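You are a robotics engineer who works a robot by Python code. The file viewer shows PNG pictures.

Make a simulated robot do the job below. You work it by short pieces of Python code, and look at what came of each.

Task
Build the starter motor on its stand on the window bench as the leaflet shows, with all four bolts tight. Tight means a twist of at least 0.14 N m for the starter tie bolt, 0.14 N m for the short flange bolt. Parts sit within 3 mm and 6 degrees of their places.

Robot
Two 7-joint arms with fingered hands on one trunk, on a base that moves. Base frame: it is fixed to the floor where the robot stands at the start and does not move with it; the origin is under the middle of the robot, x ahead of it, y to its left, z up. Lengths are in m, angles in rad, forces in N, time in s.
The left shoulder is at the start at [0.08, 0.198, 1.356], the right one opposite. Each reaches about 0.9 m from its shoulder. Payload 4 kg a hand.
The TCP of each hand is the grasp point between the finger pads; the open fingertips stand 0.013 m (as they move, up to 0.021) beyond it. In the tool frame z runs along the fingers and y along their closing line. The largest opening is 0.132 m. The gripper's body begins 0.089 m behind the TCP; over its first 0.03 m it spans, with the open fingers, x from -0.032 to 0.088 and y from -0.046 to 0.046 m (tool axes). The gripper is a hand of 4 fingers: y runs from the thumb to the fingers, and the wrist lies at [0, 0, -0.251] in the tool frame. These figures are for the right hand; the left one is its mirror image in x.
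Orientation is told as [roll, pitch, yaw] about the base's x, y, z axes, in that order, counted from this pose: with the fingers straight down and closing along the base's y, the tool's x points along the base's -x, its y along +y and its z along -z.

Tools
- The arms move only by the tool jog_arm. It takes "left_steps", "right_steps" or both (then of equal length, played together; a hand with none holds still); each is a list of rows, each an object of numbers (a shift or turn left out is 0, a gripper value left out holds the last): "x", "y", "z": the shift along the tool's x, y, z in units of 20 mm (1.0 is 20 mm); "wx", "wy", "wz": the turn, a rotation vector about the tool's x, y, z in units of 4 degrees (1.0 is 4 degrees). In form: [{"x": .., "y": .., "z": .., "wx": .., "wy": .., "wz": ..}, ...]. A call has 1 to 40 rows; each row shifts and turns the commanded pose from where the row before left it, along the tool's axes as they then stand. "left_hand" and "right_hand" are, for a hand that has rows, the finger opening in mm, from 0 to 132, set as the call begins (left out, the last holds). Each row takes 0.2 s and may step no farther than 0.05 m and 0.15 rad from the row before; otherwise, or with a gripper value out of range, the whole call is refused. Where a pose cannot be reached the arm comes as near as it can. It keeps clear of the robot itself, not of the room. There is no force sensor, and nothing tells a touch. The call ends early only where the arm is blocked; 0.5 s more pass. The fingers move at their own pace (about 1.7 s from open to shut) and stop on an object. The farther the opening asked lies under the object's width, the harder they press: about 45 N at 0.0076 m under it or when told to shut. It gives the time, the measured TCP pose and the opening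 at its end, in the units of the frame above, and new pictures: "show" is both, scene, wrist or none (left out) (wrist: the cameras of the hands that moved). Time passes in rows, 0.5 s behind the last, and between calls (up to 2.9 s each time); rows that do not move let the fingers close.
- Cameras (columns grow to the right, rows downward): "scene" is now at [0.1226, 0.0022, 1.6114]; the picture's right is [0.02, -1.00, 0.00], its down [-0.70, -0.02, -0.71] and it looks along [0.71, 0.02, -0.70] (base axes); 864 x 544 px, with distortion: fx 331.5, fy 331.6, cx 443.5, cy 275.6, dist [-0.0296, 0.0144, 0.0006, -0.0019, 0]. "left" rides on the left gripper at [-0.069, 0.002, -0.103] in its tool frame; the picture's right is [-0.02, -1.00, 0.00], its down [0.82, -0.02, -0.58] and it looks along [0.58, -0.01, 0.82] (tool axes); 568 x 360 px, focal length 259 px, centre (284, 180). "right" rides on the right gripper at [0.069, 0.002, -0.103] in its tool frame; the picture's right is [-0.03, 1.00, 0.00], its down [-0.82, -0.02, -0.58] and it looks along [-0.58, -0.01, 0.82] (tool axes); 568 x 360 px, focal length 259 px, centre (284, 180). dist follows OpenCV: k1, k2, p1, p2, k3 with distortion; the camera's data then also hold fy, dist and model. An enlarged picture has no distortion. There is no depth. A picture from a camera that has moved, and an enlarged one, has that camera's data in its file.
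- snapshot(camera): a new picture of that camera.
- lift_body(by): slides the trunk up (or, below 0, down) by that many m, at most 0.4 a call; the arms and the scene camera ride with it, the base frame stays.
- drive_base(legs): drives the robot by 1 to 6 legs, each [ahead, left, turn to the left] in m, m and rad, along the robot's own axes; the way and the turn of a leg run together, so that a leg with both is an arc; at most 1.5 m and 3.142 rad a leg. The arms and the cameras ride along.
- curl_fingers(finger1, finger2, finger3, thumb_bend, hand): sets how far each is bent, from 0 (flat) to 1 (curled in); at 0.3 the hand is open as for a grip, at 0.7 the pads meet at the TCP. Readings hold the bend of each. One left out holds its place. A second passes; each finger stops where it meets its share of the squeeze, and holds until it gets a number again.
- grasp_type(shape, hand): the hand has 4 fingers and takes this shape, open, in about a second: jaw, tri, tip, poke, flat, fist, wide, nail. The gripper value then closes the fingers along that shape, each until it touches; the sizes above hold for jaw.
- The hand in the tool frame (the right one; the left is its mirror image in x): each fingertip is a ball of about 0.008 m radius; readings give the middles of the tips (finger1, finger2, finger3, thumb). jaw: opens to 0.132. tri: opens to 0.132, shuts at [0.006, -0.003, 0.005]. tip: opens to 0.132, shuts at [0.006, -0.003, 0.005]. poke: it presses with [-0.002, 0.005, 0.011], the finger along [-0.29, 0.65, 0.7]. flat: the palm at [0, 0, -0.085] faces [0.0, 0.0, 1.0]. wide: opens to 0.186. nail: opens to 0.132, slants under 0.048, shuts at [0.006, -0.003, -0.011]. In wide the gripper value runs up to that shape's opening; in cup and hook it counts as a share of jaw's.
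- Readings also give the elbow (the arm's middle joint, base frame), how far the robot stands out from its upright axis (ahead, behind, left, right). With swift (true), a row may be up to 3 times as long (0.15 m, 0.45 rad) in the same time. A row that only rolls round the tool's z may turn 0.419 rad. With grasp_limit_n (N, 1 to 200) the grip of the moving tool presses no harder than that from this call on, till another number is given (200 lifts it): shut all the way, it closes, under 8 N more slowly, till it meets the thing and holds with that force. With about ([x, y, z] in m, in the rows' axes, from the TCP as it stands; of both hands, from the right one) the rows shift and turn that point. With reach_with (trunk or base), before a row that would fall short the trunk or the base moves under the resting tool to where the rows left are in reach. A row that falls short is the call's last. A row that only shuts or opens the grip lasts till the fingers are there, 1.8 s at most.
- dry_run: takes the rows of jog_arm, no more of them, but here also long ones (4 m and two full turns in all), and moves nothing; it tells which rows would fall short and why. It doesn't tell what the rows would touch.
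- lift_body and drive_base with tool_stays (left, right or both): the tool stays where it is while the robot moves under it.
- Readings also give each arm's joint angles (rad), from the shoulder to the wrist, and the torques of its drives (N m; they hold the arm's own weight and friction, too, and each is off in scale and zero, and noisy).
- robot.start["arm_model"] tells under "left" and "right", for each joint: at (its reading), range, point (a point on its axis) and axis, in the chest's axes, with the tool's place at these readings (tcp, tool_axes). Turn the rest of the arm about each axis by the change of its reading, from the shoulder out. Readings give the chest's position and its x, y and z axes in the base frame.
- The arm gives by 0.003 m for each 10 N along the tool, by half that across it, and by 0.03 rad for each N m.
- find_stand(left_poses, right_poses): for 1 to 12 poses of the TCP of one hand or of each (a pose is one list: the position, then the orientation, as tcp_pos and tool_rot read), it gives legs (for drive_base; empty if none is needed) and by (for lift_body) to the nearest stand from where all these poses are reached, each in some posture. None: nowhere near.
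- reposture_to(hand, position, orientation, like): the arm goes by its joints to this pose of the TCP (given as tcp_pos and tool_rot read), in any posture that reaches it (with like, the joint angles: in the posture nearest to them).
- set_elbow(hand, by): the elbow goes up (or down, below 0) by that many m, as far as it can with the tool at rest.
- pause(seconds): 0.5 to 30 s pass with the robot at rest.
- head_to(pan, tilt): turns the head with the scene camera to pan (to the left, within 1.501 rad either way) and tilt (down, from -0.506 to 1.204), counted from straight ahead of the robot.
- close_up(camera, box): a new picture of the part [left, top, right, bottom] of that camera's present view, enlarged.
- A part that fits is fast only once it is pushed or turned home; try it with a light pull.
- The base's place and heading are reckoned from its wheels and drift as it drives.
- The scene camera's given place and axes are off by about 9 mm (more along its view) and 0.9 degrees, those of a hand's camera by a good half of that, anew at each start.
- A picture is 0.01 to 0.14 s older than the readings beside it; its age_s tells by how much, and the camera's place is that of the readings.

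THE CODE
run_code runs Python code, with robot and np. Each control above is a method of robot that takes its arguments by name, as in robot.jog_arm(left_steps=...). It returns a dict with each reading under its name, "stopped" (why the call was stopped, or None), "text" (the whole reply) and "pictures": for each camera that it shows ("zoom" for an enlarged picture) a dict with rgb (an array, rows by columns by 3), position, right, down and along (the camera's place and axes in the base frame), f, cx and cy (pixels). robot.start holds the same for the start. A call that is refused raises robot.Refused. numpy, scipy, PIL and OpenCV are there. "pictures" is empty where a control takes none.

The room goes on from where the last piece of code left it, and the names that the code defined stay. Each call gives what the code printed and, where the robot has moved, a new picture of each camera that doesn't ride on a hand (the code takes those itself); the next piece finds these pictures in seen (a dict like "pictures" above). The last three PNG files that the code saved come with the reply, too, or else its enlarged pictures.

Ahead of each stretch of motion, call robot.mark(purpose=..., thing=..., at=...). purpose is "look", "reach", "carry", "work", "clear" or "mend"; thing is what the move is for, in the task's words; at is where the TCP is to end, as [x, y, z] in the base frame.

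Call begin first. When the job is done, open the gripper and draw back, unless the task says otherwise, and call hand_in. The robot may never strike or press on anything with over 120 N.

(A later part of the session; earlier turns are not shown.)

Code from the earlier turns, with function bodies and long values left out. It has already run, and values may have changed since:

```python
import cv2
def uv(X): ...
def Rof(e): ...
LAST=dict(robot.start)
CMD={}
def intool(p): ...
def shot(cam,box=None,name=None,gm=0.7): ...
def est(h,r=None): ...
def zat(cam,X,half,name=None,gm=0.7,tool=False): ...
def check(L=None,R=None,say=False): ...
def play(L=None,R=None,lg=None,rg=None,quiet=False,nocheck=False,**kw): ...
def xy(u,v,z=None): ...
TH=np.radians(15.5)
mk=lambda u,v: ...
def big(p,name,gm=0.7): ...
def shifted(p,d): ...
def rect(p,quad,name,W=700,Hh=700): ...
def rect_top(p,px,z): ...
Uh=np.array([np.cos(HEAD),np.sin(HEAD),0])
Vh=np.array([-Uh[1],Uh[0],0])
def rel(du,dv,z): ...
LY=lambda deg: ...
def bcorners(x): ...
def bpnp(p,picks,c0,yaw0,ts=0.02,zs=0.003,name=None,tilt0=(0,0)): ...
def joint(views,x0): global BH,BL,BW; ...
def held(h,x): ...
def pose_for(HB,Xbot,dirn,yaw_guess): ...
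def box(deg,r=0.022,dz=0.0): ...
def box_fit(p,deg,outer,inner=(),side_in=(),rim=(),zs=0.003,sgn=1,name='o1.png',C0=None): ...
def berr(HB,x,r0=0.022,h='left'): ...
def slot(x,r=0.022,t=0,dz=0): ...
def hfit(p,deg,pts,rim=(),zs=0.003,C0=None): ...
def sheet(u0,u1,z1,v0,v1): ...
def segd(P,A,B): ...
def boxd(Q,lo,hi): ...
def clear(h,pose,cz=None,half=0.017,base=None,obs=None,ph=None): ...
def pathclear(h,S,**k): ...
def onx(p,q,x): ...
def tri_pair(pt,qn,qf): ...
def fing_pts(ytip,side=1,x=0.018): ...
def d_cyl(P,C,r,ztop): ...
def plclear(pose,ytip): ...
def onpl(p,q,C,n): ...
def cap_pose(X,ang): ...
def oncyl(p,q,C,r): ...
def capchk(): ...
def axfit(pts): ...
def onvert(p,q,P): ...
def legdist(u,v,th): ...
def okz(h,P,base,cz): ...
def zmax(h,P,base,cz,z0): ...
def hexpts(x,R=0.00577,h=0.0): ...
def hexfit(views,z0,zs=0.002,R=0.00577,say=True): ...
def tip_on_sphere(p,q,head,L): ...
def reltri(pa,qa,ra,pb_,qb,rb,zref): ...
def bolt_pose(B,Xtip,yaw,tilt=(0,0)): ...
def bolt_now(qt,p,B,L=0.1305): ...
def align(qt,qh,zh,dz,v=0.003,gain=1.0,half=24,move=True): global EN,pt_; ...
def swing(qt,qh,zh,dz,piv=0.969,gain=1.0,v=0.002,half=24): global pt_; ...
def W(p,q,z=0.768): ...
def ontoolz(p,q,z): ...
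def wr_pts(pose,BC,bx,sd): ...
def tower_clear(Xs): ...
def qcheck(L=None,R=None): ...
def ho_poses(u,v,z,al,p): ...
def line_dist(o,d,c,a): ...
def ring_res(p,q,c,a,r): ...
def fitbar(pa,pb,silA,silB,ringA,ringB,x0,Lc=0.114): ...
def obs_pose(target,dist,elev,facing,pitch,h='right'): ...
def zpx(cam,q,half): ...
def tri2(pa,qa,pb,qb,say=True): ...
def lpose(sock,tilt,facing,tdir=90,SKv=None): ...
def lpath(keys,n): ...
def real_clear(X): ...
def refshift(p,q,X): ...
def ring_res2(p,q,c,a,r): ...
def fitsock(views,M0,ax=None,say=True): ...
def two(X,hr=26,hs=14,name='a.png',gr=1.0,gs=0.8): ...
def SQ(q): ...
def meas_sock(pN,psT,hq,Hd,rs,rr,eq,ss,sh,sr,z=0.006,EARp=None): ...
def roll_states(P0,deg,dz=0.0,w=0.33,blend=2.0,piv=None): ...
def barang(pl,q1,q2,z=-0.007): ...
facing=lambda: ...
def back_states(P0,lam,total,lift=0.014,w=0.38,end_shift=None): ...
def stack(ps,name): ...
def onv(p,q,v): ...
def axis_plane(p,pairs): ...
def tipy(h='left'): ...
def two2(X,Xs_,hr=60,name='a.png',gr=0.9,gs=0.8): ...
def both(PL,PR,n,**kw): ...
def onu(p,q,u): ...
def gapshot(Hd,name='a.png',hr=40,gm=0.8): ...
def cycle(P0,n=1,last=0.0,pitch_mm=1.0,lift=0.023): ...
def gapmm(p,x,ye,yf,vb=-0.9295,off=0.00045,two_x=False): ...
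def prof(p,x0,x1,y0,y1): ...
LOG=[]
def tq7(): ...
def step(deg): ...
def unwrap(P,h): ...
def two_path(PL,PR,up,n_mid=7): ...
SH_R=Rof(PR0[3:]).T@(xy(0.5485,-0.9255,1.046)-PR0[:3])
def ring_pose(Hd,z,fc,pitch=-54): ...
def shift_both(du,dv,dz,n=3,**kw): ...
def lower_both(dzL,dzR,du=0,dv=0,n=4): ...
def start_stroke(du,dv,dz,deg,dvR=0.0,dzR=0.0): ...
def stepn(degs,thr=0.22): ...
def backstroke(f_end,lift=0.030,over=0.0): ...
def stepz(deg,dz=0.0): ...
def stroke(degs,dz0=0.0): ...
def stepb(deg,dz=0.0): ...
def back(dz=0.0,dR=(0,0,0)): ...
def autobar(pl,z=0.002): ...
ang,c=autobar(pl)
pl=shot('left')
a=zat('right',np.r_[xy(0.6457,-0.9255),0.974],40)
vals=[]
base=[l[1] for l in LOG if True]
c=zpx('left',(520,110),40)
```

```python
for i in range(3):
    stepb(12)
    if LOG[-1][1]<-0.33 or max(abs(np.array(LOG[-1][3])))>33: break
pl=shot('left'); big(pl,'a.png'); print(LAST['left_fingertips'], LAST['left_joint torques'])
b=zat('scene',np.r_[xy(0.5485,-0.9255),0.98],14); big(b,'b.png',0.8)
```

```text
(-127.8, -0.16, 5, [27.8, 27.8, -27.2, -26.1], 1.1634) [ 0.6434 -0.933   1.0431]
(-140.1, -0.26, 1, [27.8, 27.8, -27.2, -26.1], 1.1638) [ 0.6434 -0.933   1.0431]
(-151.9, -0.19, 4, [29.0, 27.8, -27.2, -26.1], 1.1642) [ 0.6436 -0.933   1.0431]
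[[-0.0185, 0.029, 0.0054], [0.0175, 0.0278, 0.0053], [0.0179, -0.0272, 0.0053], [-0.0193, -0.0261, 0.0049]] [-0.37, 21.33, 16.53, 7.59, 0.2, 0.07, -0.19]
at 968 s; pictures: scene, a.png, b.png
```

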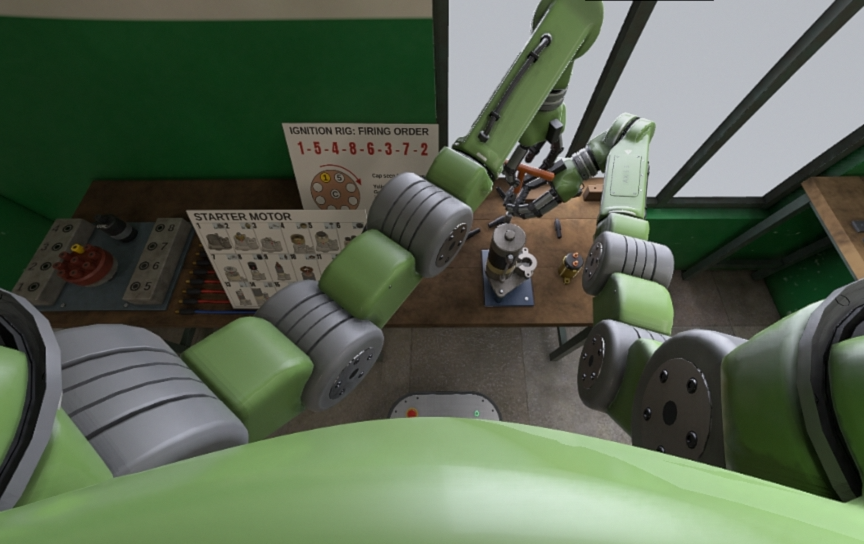

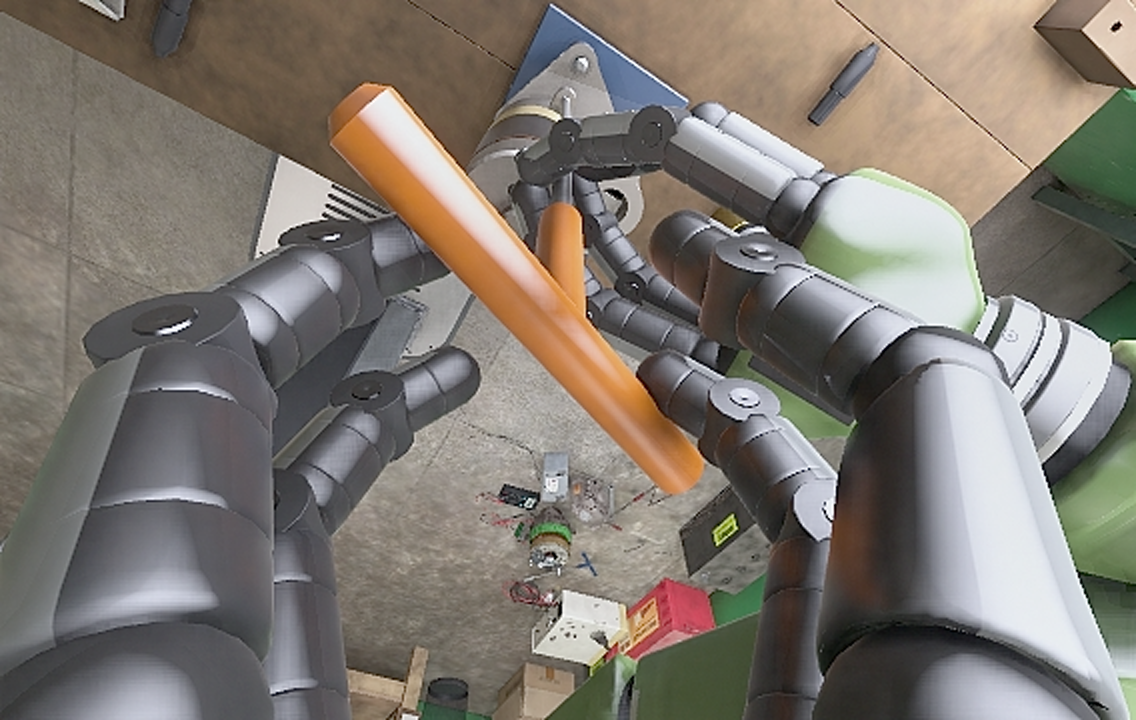

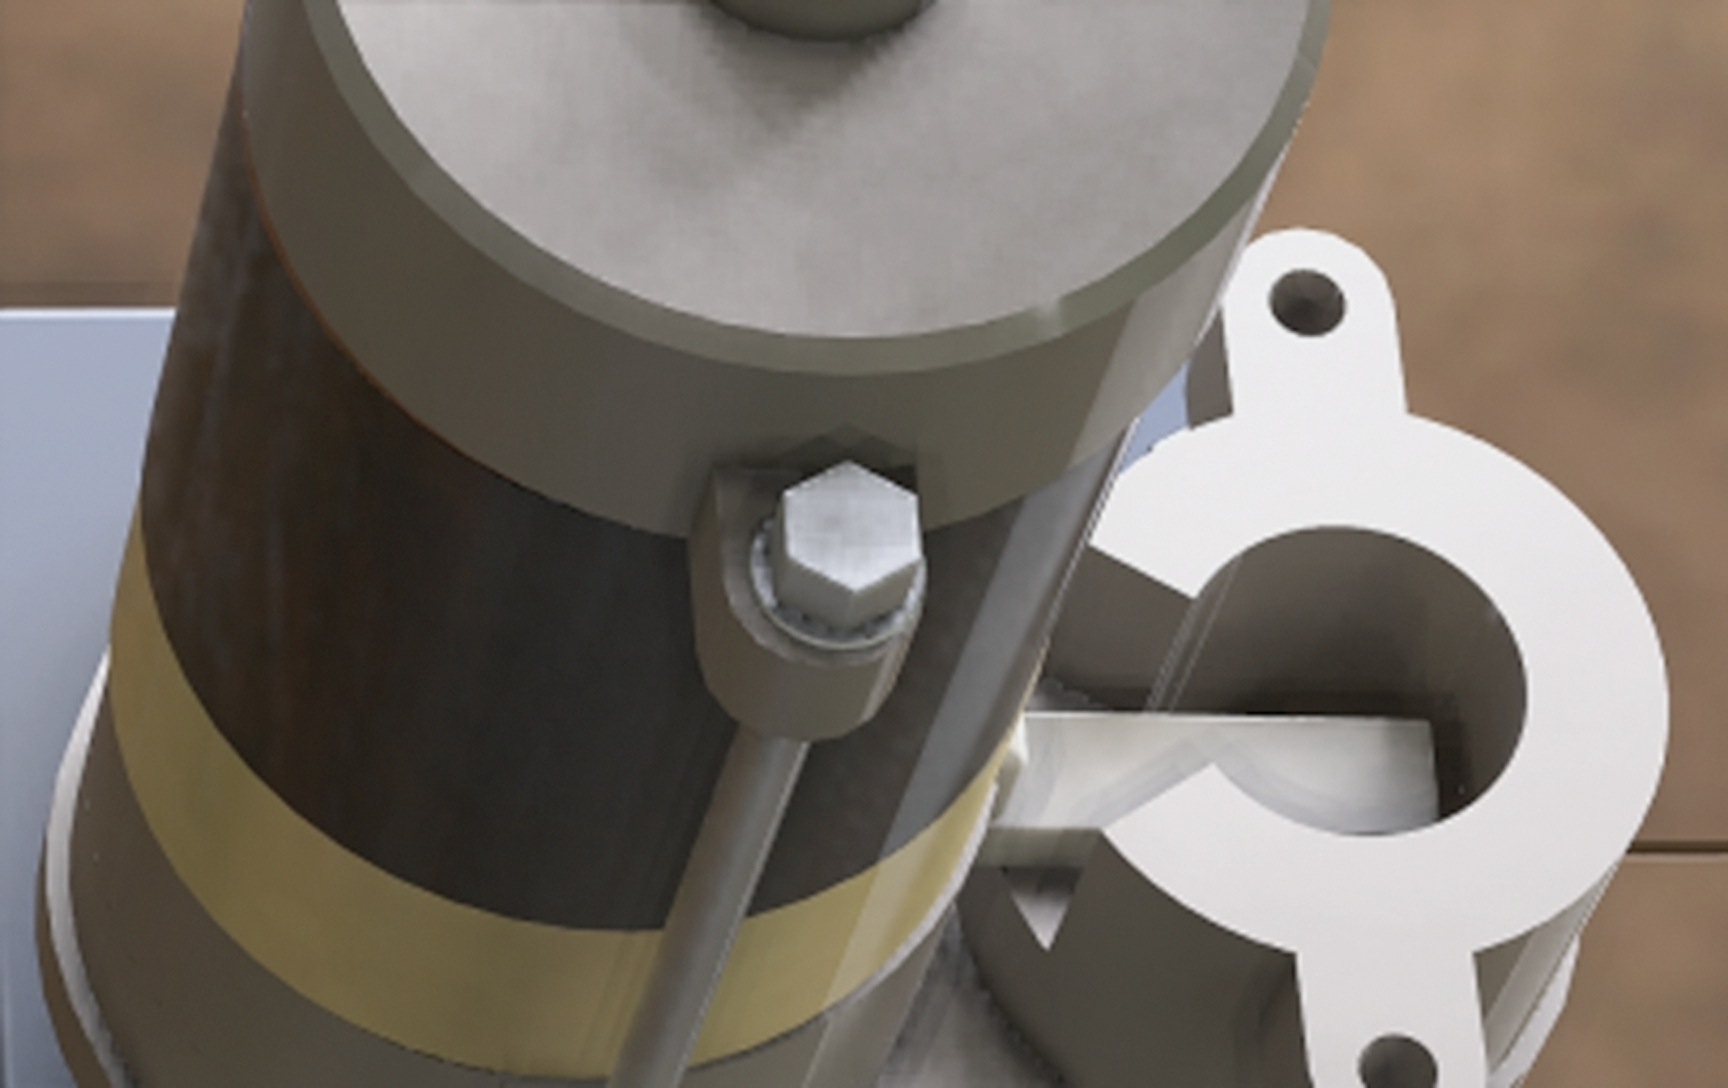

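```python
x=hexfit([(b,[(849,460),(917,494),(921,558),(853,591),(783,556),(784,493)])],0.980)
for z in (0.0,0.002,0.004): barang(pl,(352,108),(687,481),z)
print(uv(est('left')[:3]),uv(CMD['left'][:3]),uv(est('right')[:3]),uv(CMD['right'][:3]), np.degrees(CMD['right'][3:]-[0,0,TH]), SH_R)
```

```text
hex [ 0.7786 -0.7454  0.9772] [ 0.551  -0.9263] corner dir 57.8 res 0.33
bar centre [ 2.  -0.1  0. ] len 119.5 angle about tool z -38.2
bar centre [ 3.3 -0.1  2. ] len 121.9 angle about tool z -38.2
bar centre [ 4.6 -0.1  4. ] len 124.3 angle about tool z -38.2
[ 0.6435 -0.9286  1.1642] [ 0.6424 -0.9299  1.1667] [ 0.6436 -0.933   1.0431] [ 0.6427 -0.934   1.0469] [  0.4766 -53.8613 102.8881] [-0.0037 -0.0003  0.0051]
at 968 s; pictures: none, as the robot has not moved
```

```python
P=CMD['left'].copy(); P[:2]=xy(0.6405,-0.9309); P[2]=1.160; P[5]+=np.radians(38)
robot.mark(purpose='reach',thing='socket wrench',at=[float(x) for x in P[:3]])
P0=CMD['left']; S=np.array([P0+(P-P0)*np.array([a,a,b_,0,0,c_]) for a,b_,c_ in ((0.1,0,0.3),(0.5,0.2,0.7),(0.9,0.7,0.95),(1,1,1))])
play(L=S,R=np.array([CMD['right']]),quiet=True,swift=True)
print(facing(),uv(est('left')[:3]),uv(est('right')[:3]))
pl=shot('left'); big(pl,'a.png')
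```

```text
-114.39609128975627 [ 0.641  -0.9304  1.1604] [ 0.6426 -0.9325  1.0453]
at 971 s; pictures: scene, a.png
```

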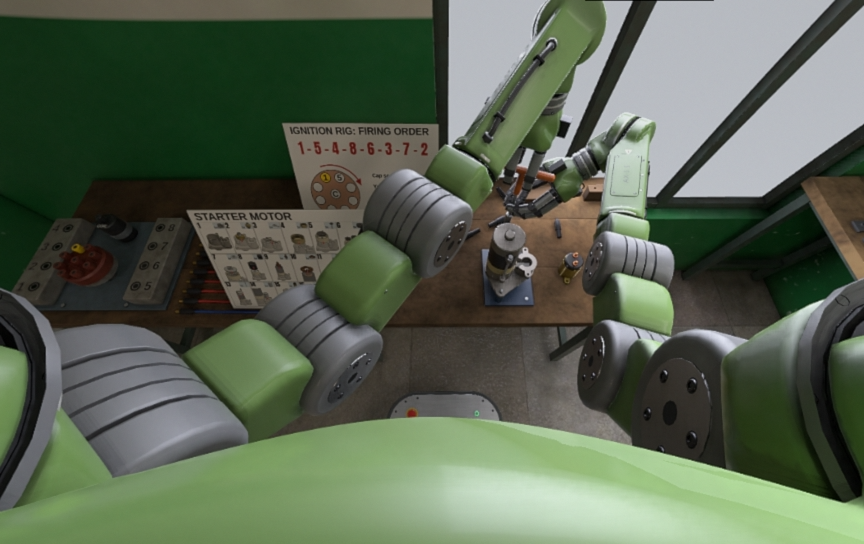

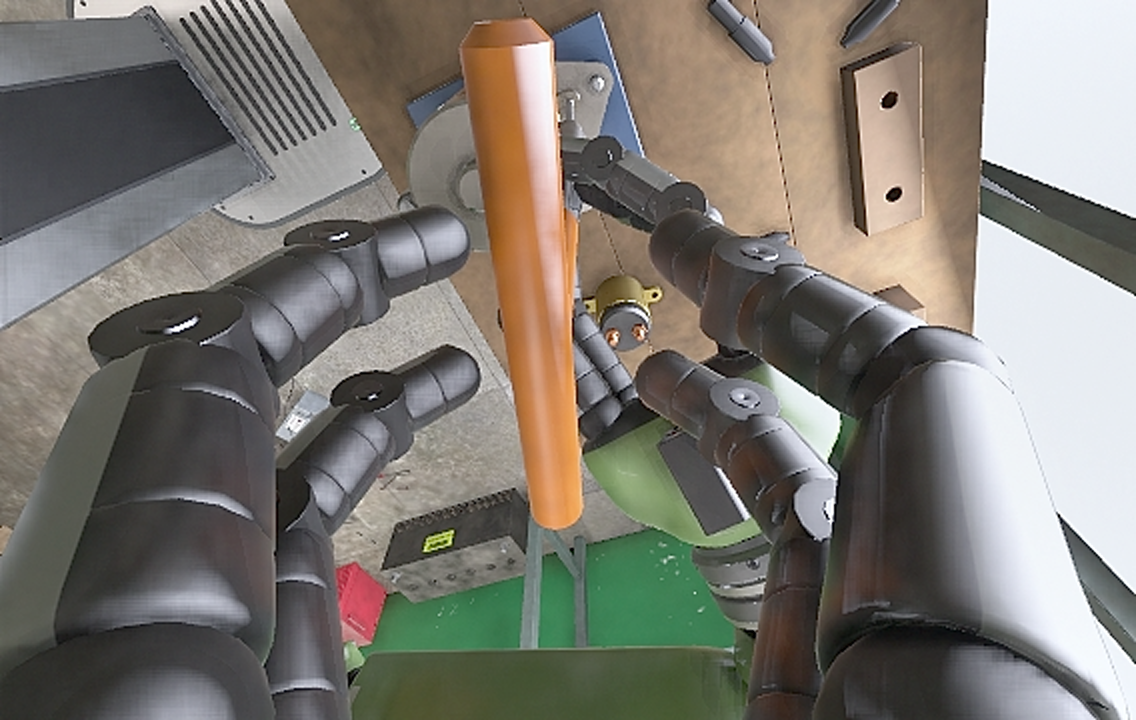

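```python
for z in (-0.002,-0.004,-0.006): barang(pl,(506,38),(557,521),z)
P=CMD['left'].copy(); P[:3]+=Rof(P[3:])@np.array([0,0.0015,0.0015])
play(L=np.array([P,P,P]),R=np.array([CMD['right']]),lg=3,quiet=True)
print(facing(),uv(est('left')[:3]),uv(est('right')[:3]),LAST['left_fingertips'])
pl=shot('left'); big(pl,'a.png')
a=zat('right',np.r_[xy(0.6457,-0.9255),0.974],40); big(a,'b.png',1.0)
```

```text
bar centre [ 4.3  4.3 -2. ] len 121.6 angle about tool z -4.6
bar centre [ 3.   4.2 -4. ] len 119.1 angle about tool z -4.6
bar centre [ 1.6  4.1 -6. ] len 116.6 angle about tool z -4.6
-114.43254806861717 [ 0.6403 -0.9292  1.1589] [ 0.6426 -0.9327  1.0452] [[-0.0177, 0.0138, 0.0053], [0.0184, 0.0151, 0.0046], [0.0183, -0.0149, 0.0048], [-0.019, -0.0161, 0.0054]]
at 972 s; pictures: scene, a.png, b.png
```

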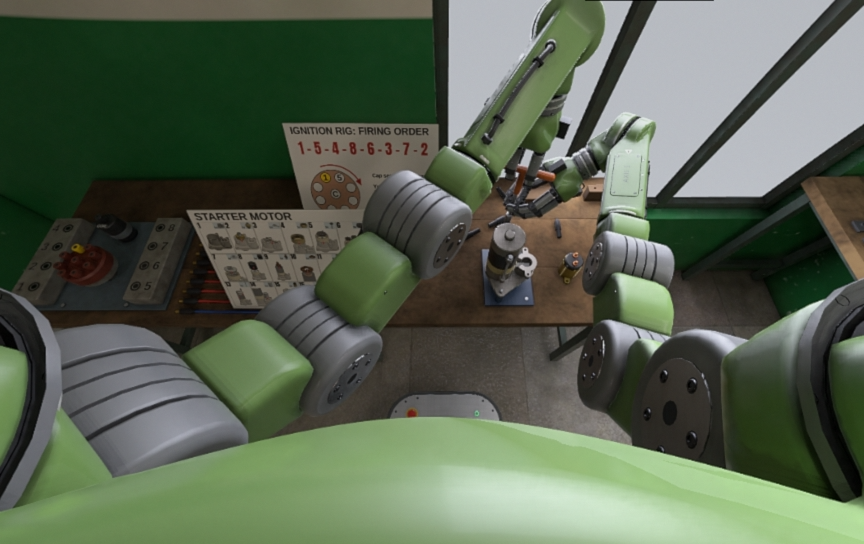

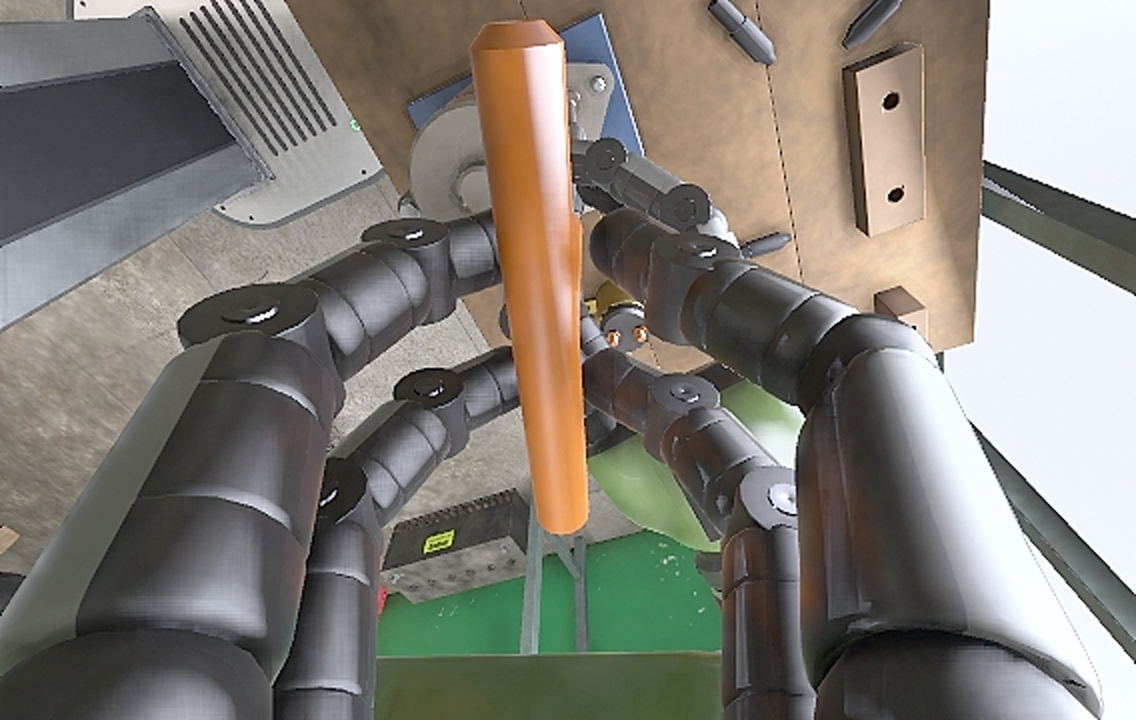

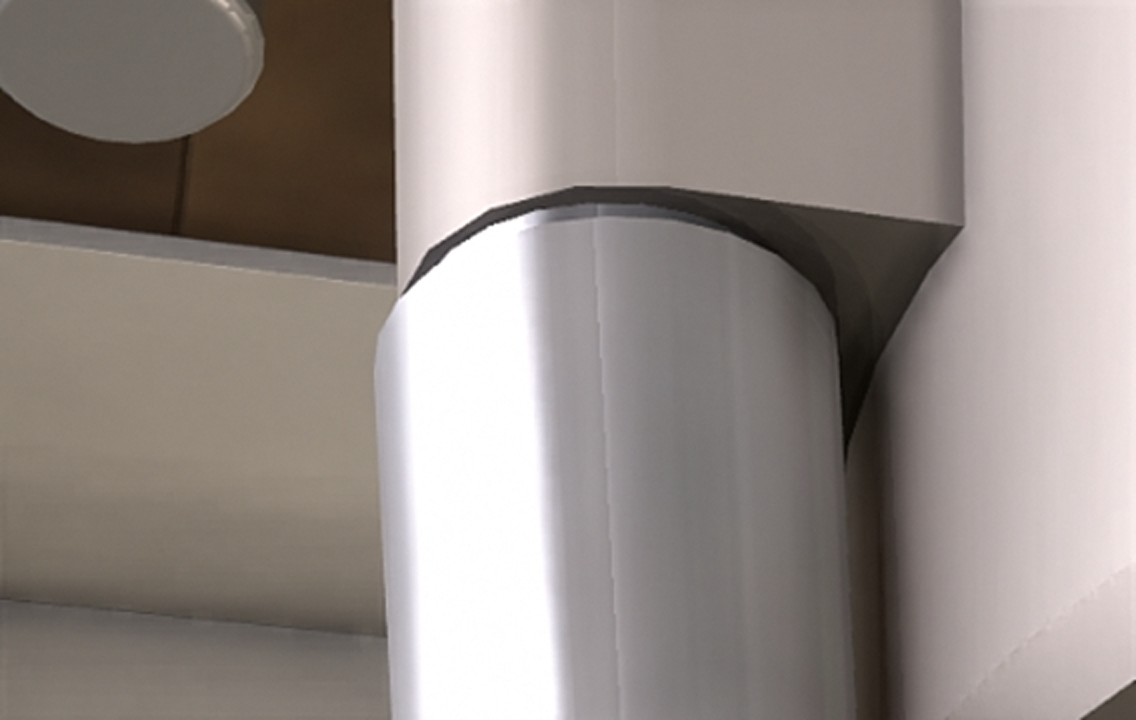

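```python
pl=shot('left'); big(pl,'a.png')
PR=ring_pose(xy(0.5485,-0.9255),1.055,90); print(uv(PR[:3])); PR[:2]=xy(0.548,-0.9320); PR[2]=1.0565
PR[5]+=2*np.pi*np.round((CMD['right'][5]-PR[5])/(2*np.pi))
PL=CMD['left'].copy(); PL[:2]=xy(0.547,-0.9305); PL[2]=1.1715; PL[5]+=np.radians(-2-facing())
SL,SR=two_path(PL,PR,0.046,n_mid=11)
print(len(SL),np.abs(np.diff(SL[:,5])).max(),check(L=SL,R=SR))
print(np.round([np.r_[uv(a[:3]),uv(b[:3])] for a,b in zip(SL,SR)],4))
```

```text
[ 0.5482 -0.9318  1.055 ]
23 0.1358331914362121 True
[[ 0.6391 -0.9303  1.1598  0.6427 -0.934   1.0482]
 [ 0.6391 -0.9303  1.1636  0.6427 -0.934   1.052 ]
 [ 0.6389 -0.9303  1.169   0.6425 -0.934   1.0574]
 [ 0.6369 -0.9303  1.1769  0.6404 -0.934   1.0653]
 [ 0.6329 -0.9303  1.1875  0.6363 -0.9339  1.0759]
 [ 0.6282 -0.9303  1.1964  0.6314 -0.9338  1.0848]
 [ 0.6225 -0.9303  1.2002  0.6256 -0.9336  1.0886]
 [ 0.6161 -0.9303  1.2007  0.619  -0.9335  1.0891]
 [ 0.6097 -0.9304  1.2011  0.6125 -0.9334  1.0895]
 [ 0.6033 -0.9304  1.2015  0.6059 -0.9332  1.0899]
 [ 0.597  -0.9304  1.2019  0.5994 -0.9331  1.0903]
 [ 0.5906 -0.9304  1.2023  0.5928 -0.9329  1.0907]
 [ 0.5842 -0.9304  1.2027  0.5863 -0.9328  1.0911]
 [ 0.5778 -0.9304  1.2031  0.5797 -0.9327  1.0915]
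 [ 0.5715 -0.9304  1.2035  0.5731 -0.9325  1.0919]
 [ 0.5651 -0.9305  1.2039  0.5666 -0.9324  1.0923]
 [ 0.559  -0.9305  1.2033  0.5603 -0.9323  1.0916]
 [ 0.5541 -0.9305  1.1981  0.5553 -0.9322  1.0856]
 [ 0.5504 -0.9305  1.1888  0.5515 -0.9321  1.0751]
 [ 0.5479 -0.9305  1.1807  0.5489 -0.932   1.066 ]
 [ 0.547  -0.9305  1.1754  0.548  -0.932   1.0604]
 [ 0.547  -0.9305  1.1725  0.548  -0.932   1.0575]
 [ 0.547  -0.9305  1.1715  0.548  -0.932   1.0565]]
at 972 s; pictures: scene, a.png
```

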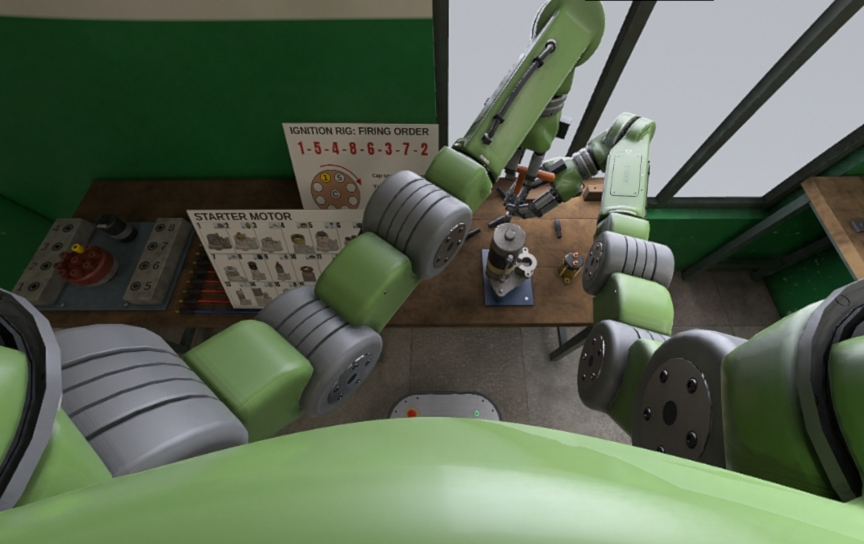

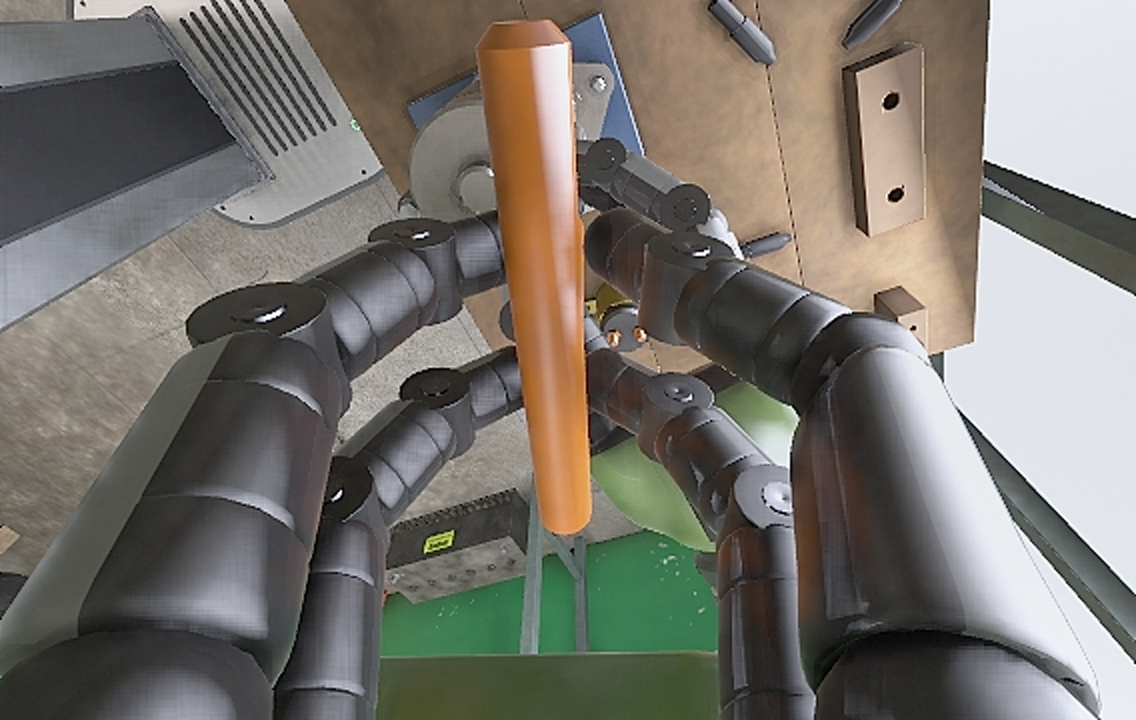

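```python
robot.mark(purpose='carry',thing='socket wrench',at=[float(x) for x in PL[:3]])
z=np.array([0,0,0.002,0.007,0.014,0.019])
def up(P,z): return np.array([P+[0,0,a,0,0,0] for a in z])
play(L=up(CMD['left'],z),R=up(CMD['right'],z),quiet=True)
print(tipy(),tipy('right'),uv(est('left')[:3]),uv(est('right')[:3]))
pl=shot('left'); big(pl,'a.png')
pr=shot('right'); big(pr,'b.png',1.0)
```

```text
[9.9, 10.8, -11.4, -9.8] [5.1, 5.2, -3.3, -5.8] [ 0.6392 -0.93    1.1764] [ 0.6437 -0.9328  1.066 ]
at 974 s; pictures: scene, a.png, b.png
```

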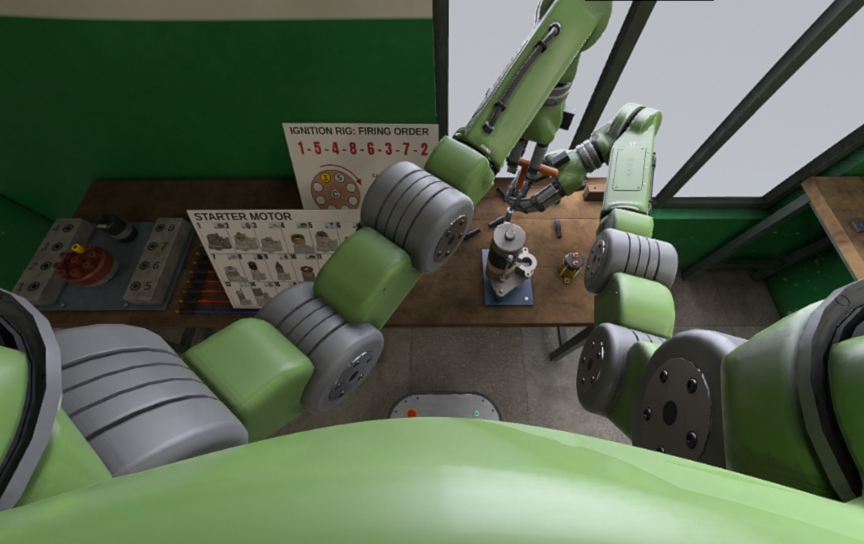

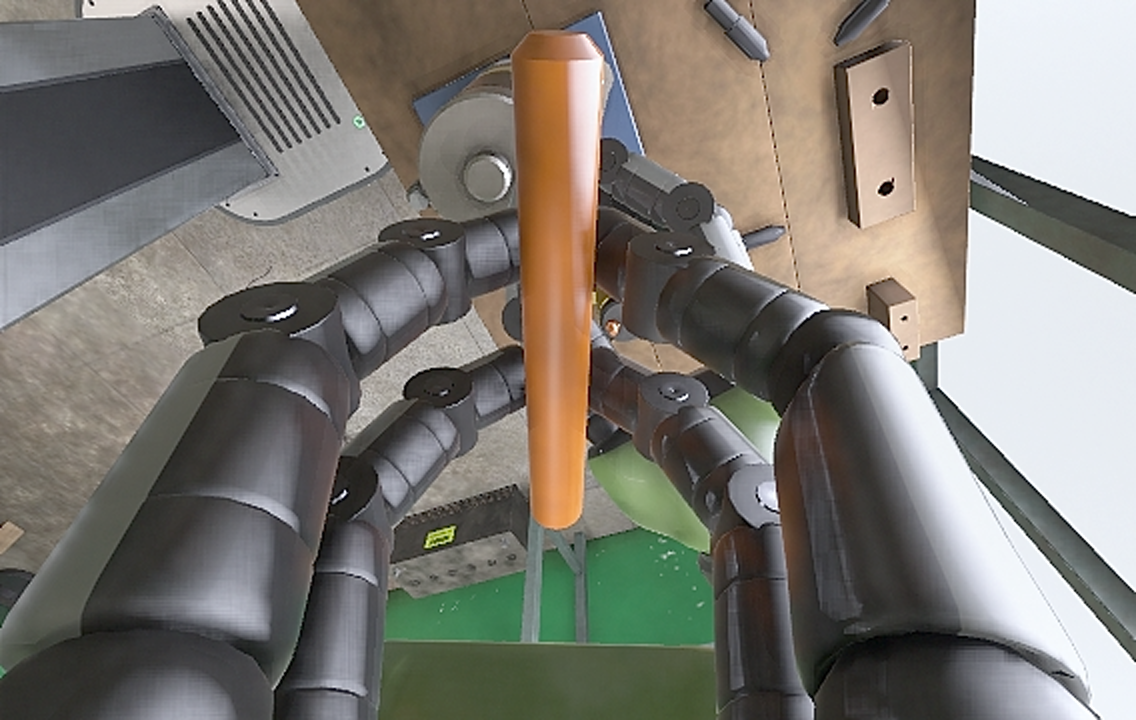

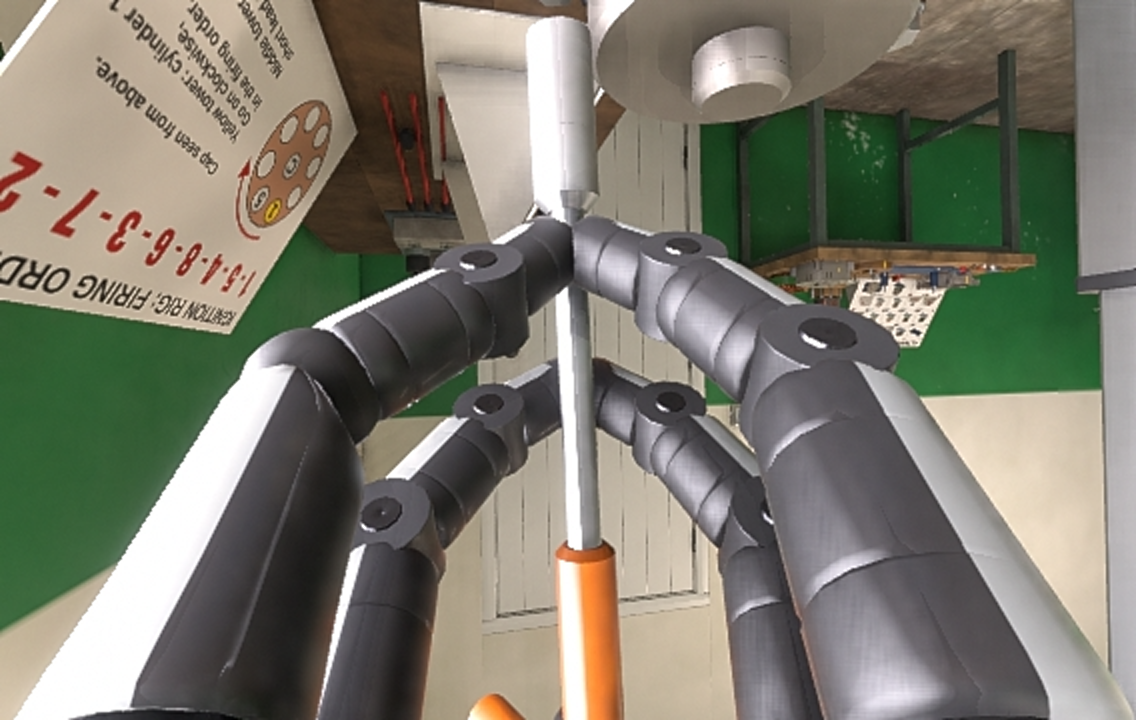

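```python
def keypath(K,T,bl=2.0):
    K=np.array(K,float); T=np.array(T,float); N=int(np.ceil(T[-1]+bl)); T=T*(N-bl)/T[-1]
    return np.array([[np.interp(np.linspace(k-bl,k,21) if k<N else [N],T,K[:,j]).mean() for j in range(6)] for k in range(1,N+1)])
PL[2]=1.1735; PR[2]=1.0575
def arc(P0,P,zt):
    b=P0+(P-P0)*0.12; b[2]=zt-0.004; c=P0+(P-P0)*0.9; c[2]=zt; d=P.copy(); d[2]+=0.008
    return keypath([P0,b,c,d,P],[0,2.6,13.6,16.2,18.2])
SL=arc(CMD['left'],PL,1.207); SR=arc(CMD['right'],PR,1.0915)
play(L=SL,R=SR,quiet=True)
print(facing(),tipy(),tipy('right'),uv(est('left')[:3]),uv(est('right')[:3]))
XN=np.r_[xy(0.5485,-0.9255),0.982]
a,b=two2(XN,XN,hr=40)
pl=shot('left'); big(pl,'b.png')
```

```text
-1.757366348084247 [9.9, 9.6, -10.6, -9.8] [6.2, 5.2, -4.8, -5.8] [ 0.5457 -0.929   1.1717] [ 0.5476 -0.9312  1.0572]
at 978 s; pictures: scene, a.png, b.png
```

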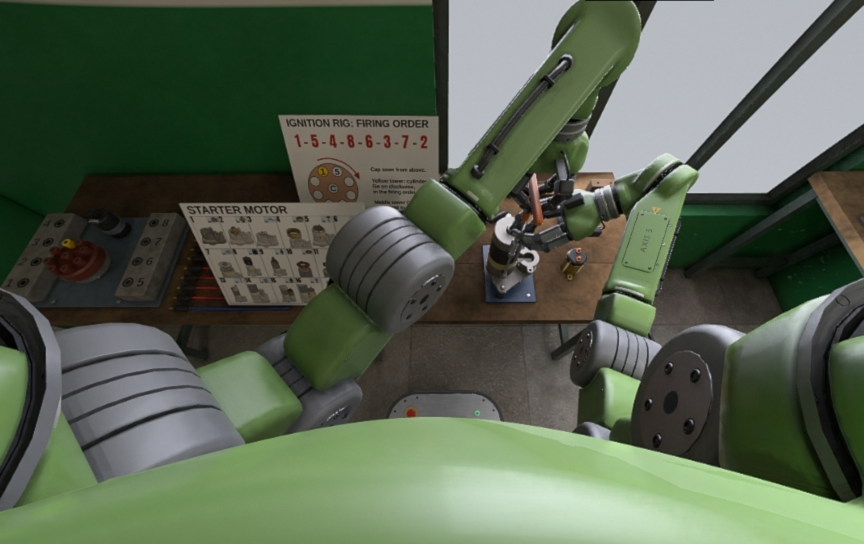

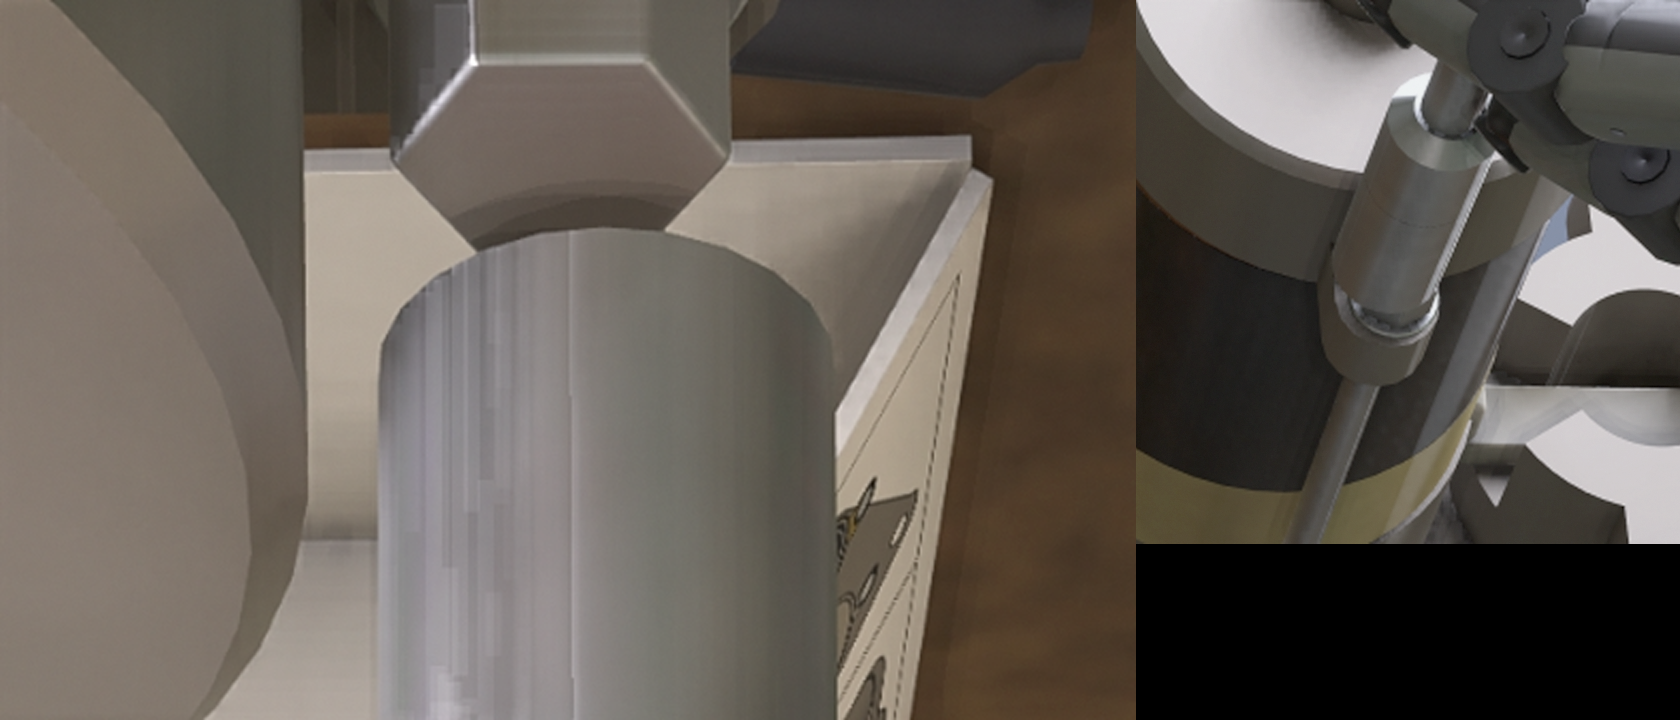

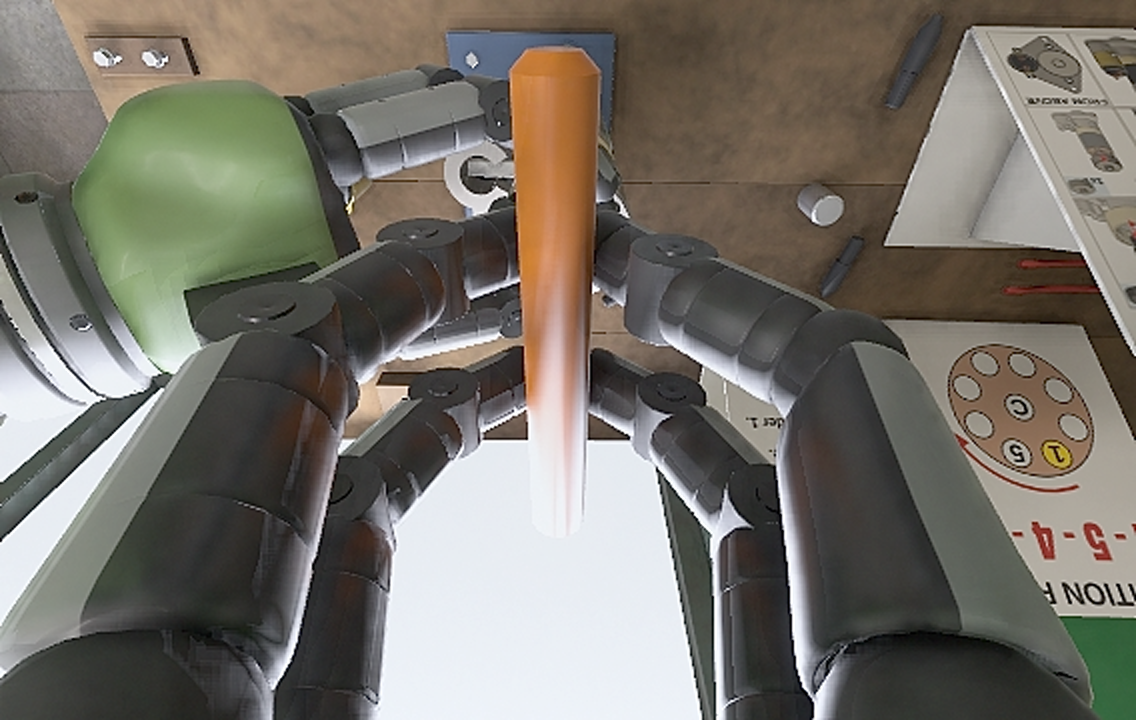

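```python
b=zat('scene',XN,14); big(b,'b.png',0.8)
```

```text
at 978 s; pictures: b.png
```

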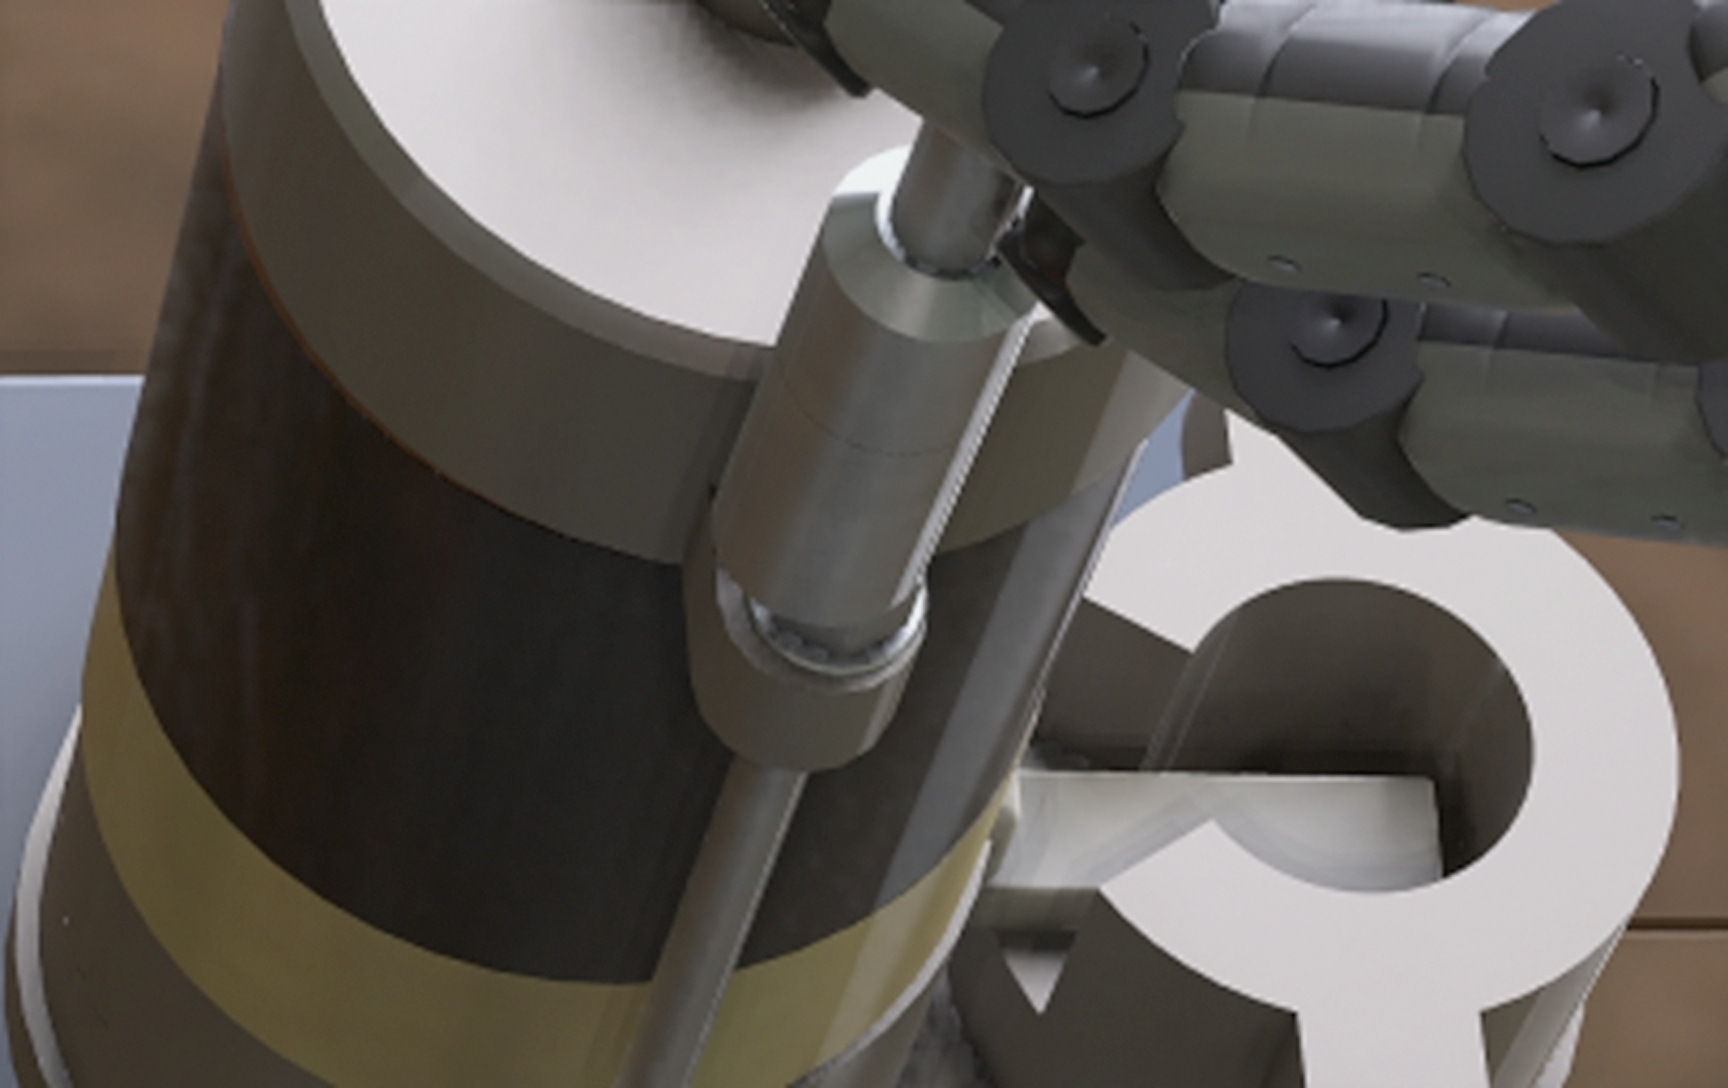

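```python
def shift2(L,R,n=3,**kw):
    dL=np.r_[(L[0]*Uh+L[1]*Vh+[0,0,L[2]])*1e-3,0,0,np.radians(L[3]) if len(L)>3 else 0]; dR=np.r_[(R[0]*Uh+R[1]*Vh+[0,0,R[2]])*1e-3,0,0,0]; eL,eR=est('left'),est('right')
    both(CMD['left']+dL,CMD['right']+dR,n,quiet=True,**kw)
    print('moved L',np.round(uv((est('left')-eL)[:3])*1000,1),'R',np.round(uv((est('right')-eR)[:3])*1000,1),tipy(),tipy('right'))
shift2((1.5,-0.8,-1),(1.5,-2.7,-1))
a,b=two2(XN,XN,hr=40); big(b,'b.png',0.8)
```

```text
moved L [ 2.5 -2.2 -1.2] R [ 1.  -2.9 -2.5] [8.0, 9.6, -9.2, -10.5] [6.2, 3.6, -4.8, -5.8]
at 979 s; pictures: scene, a.png, b.png
```

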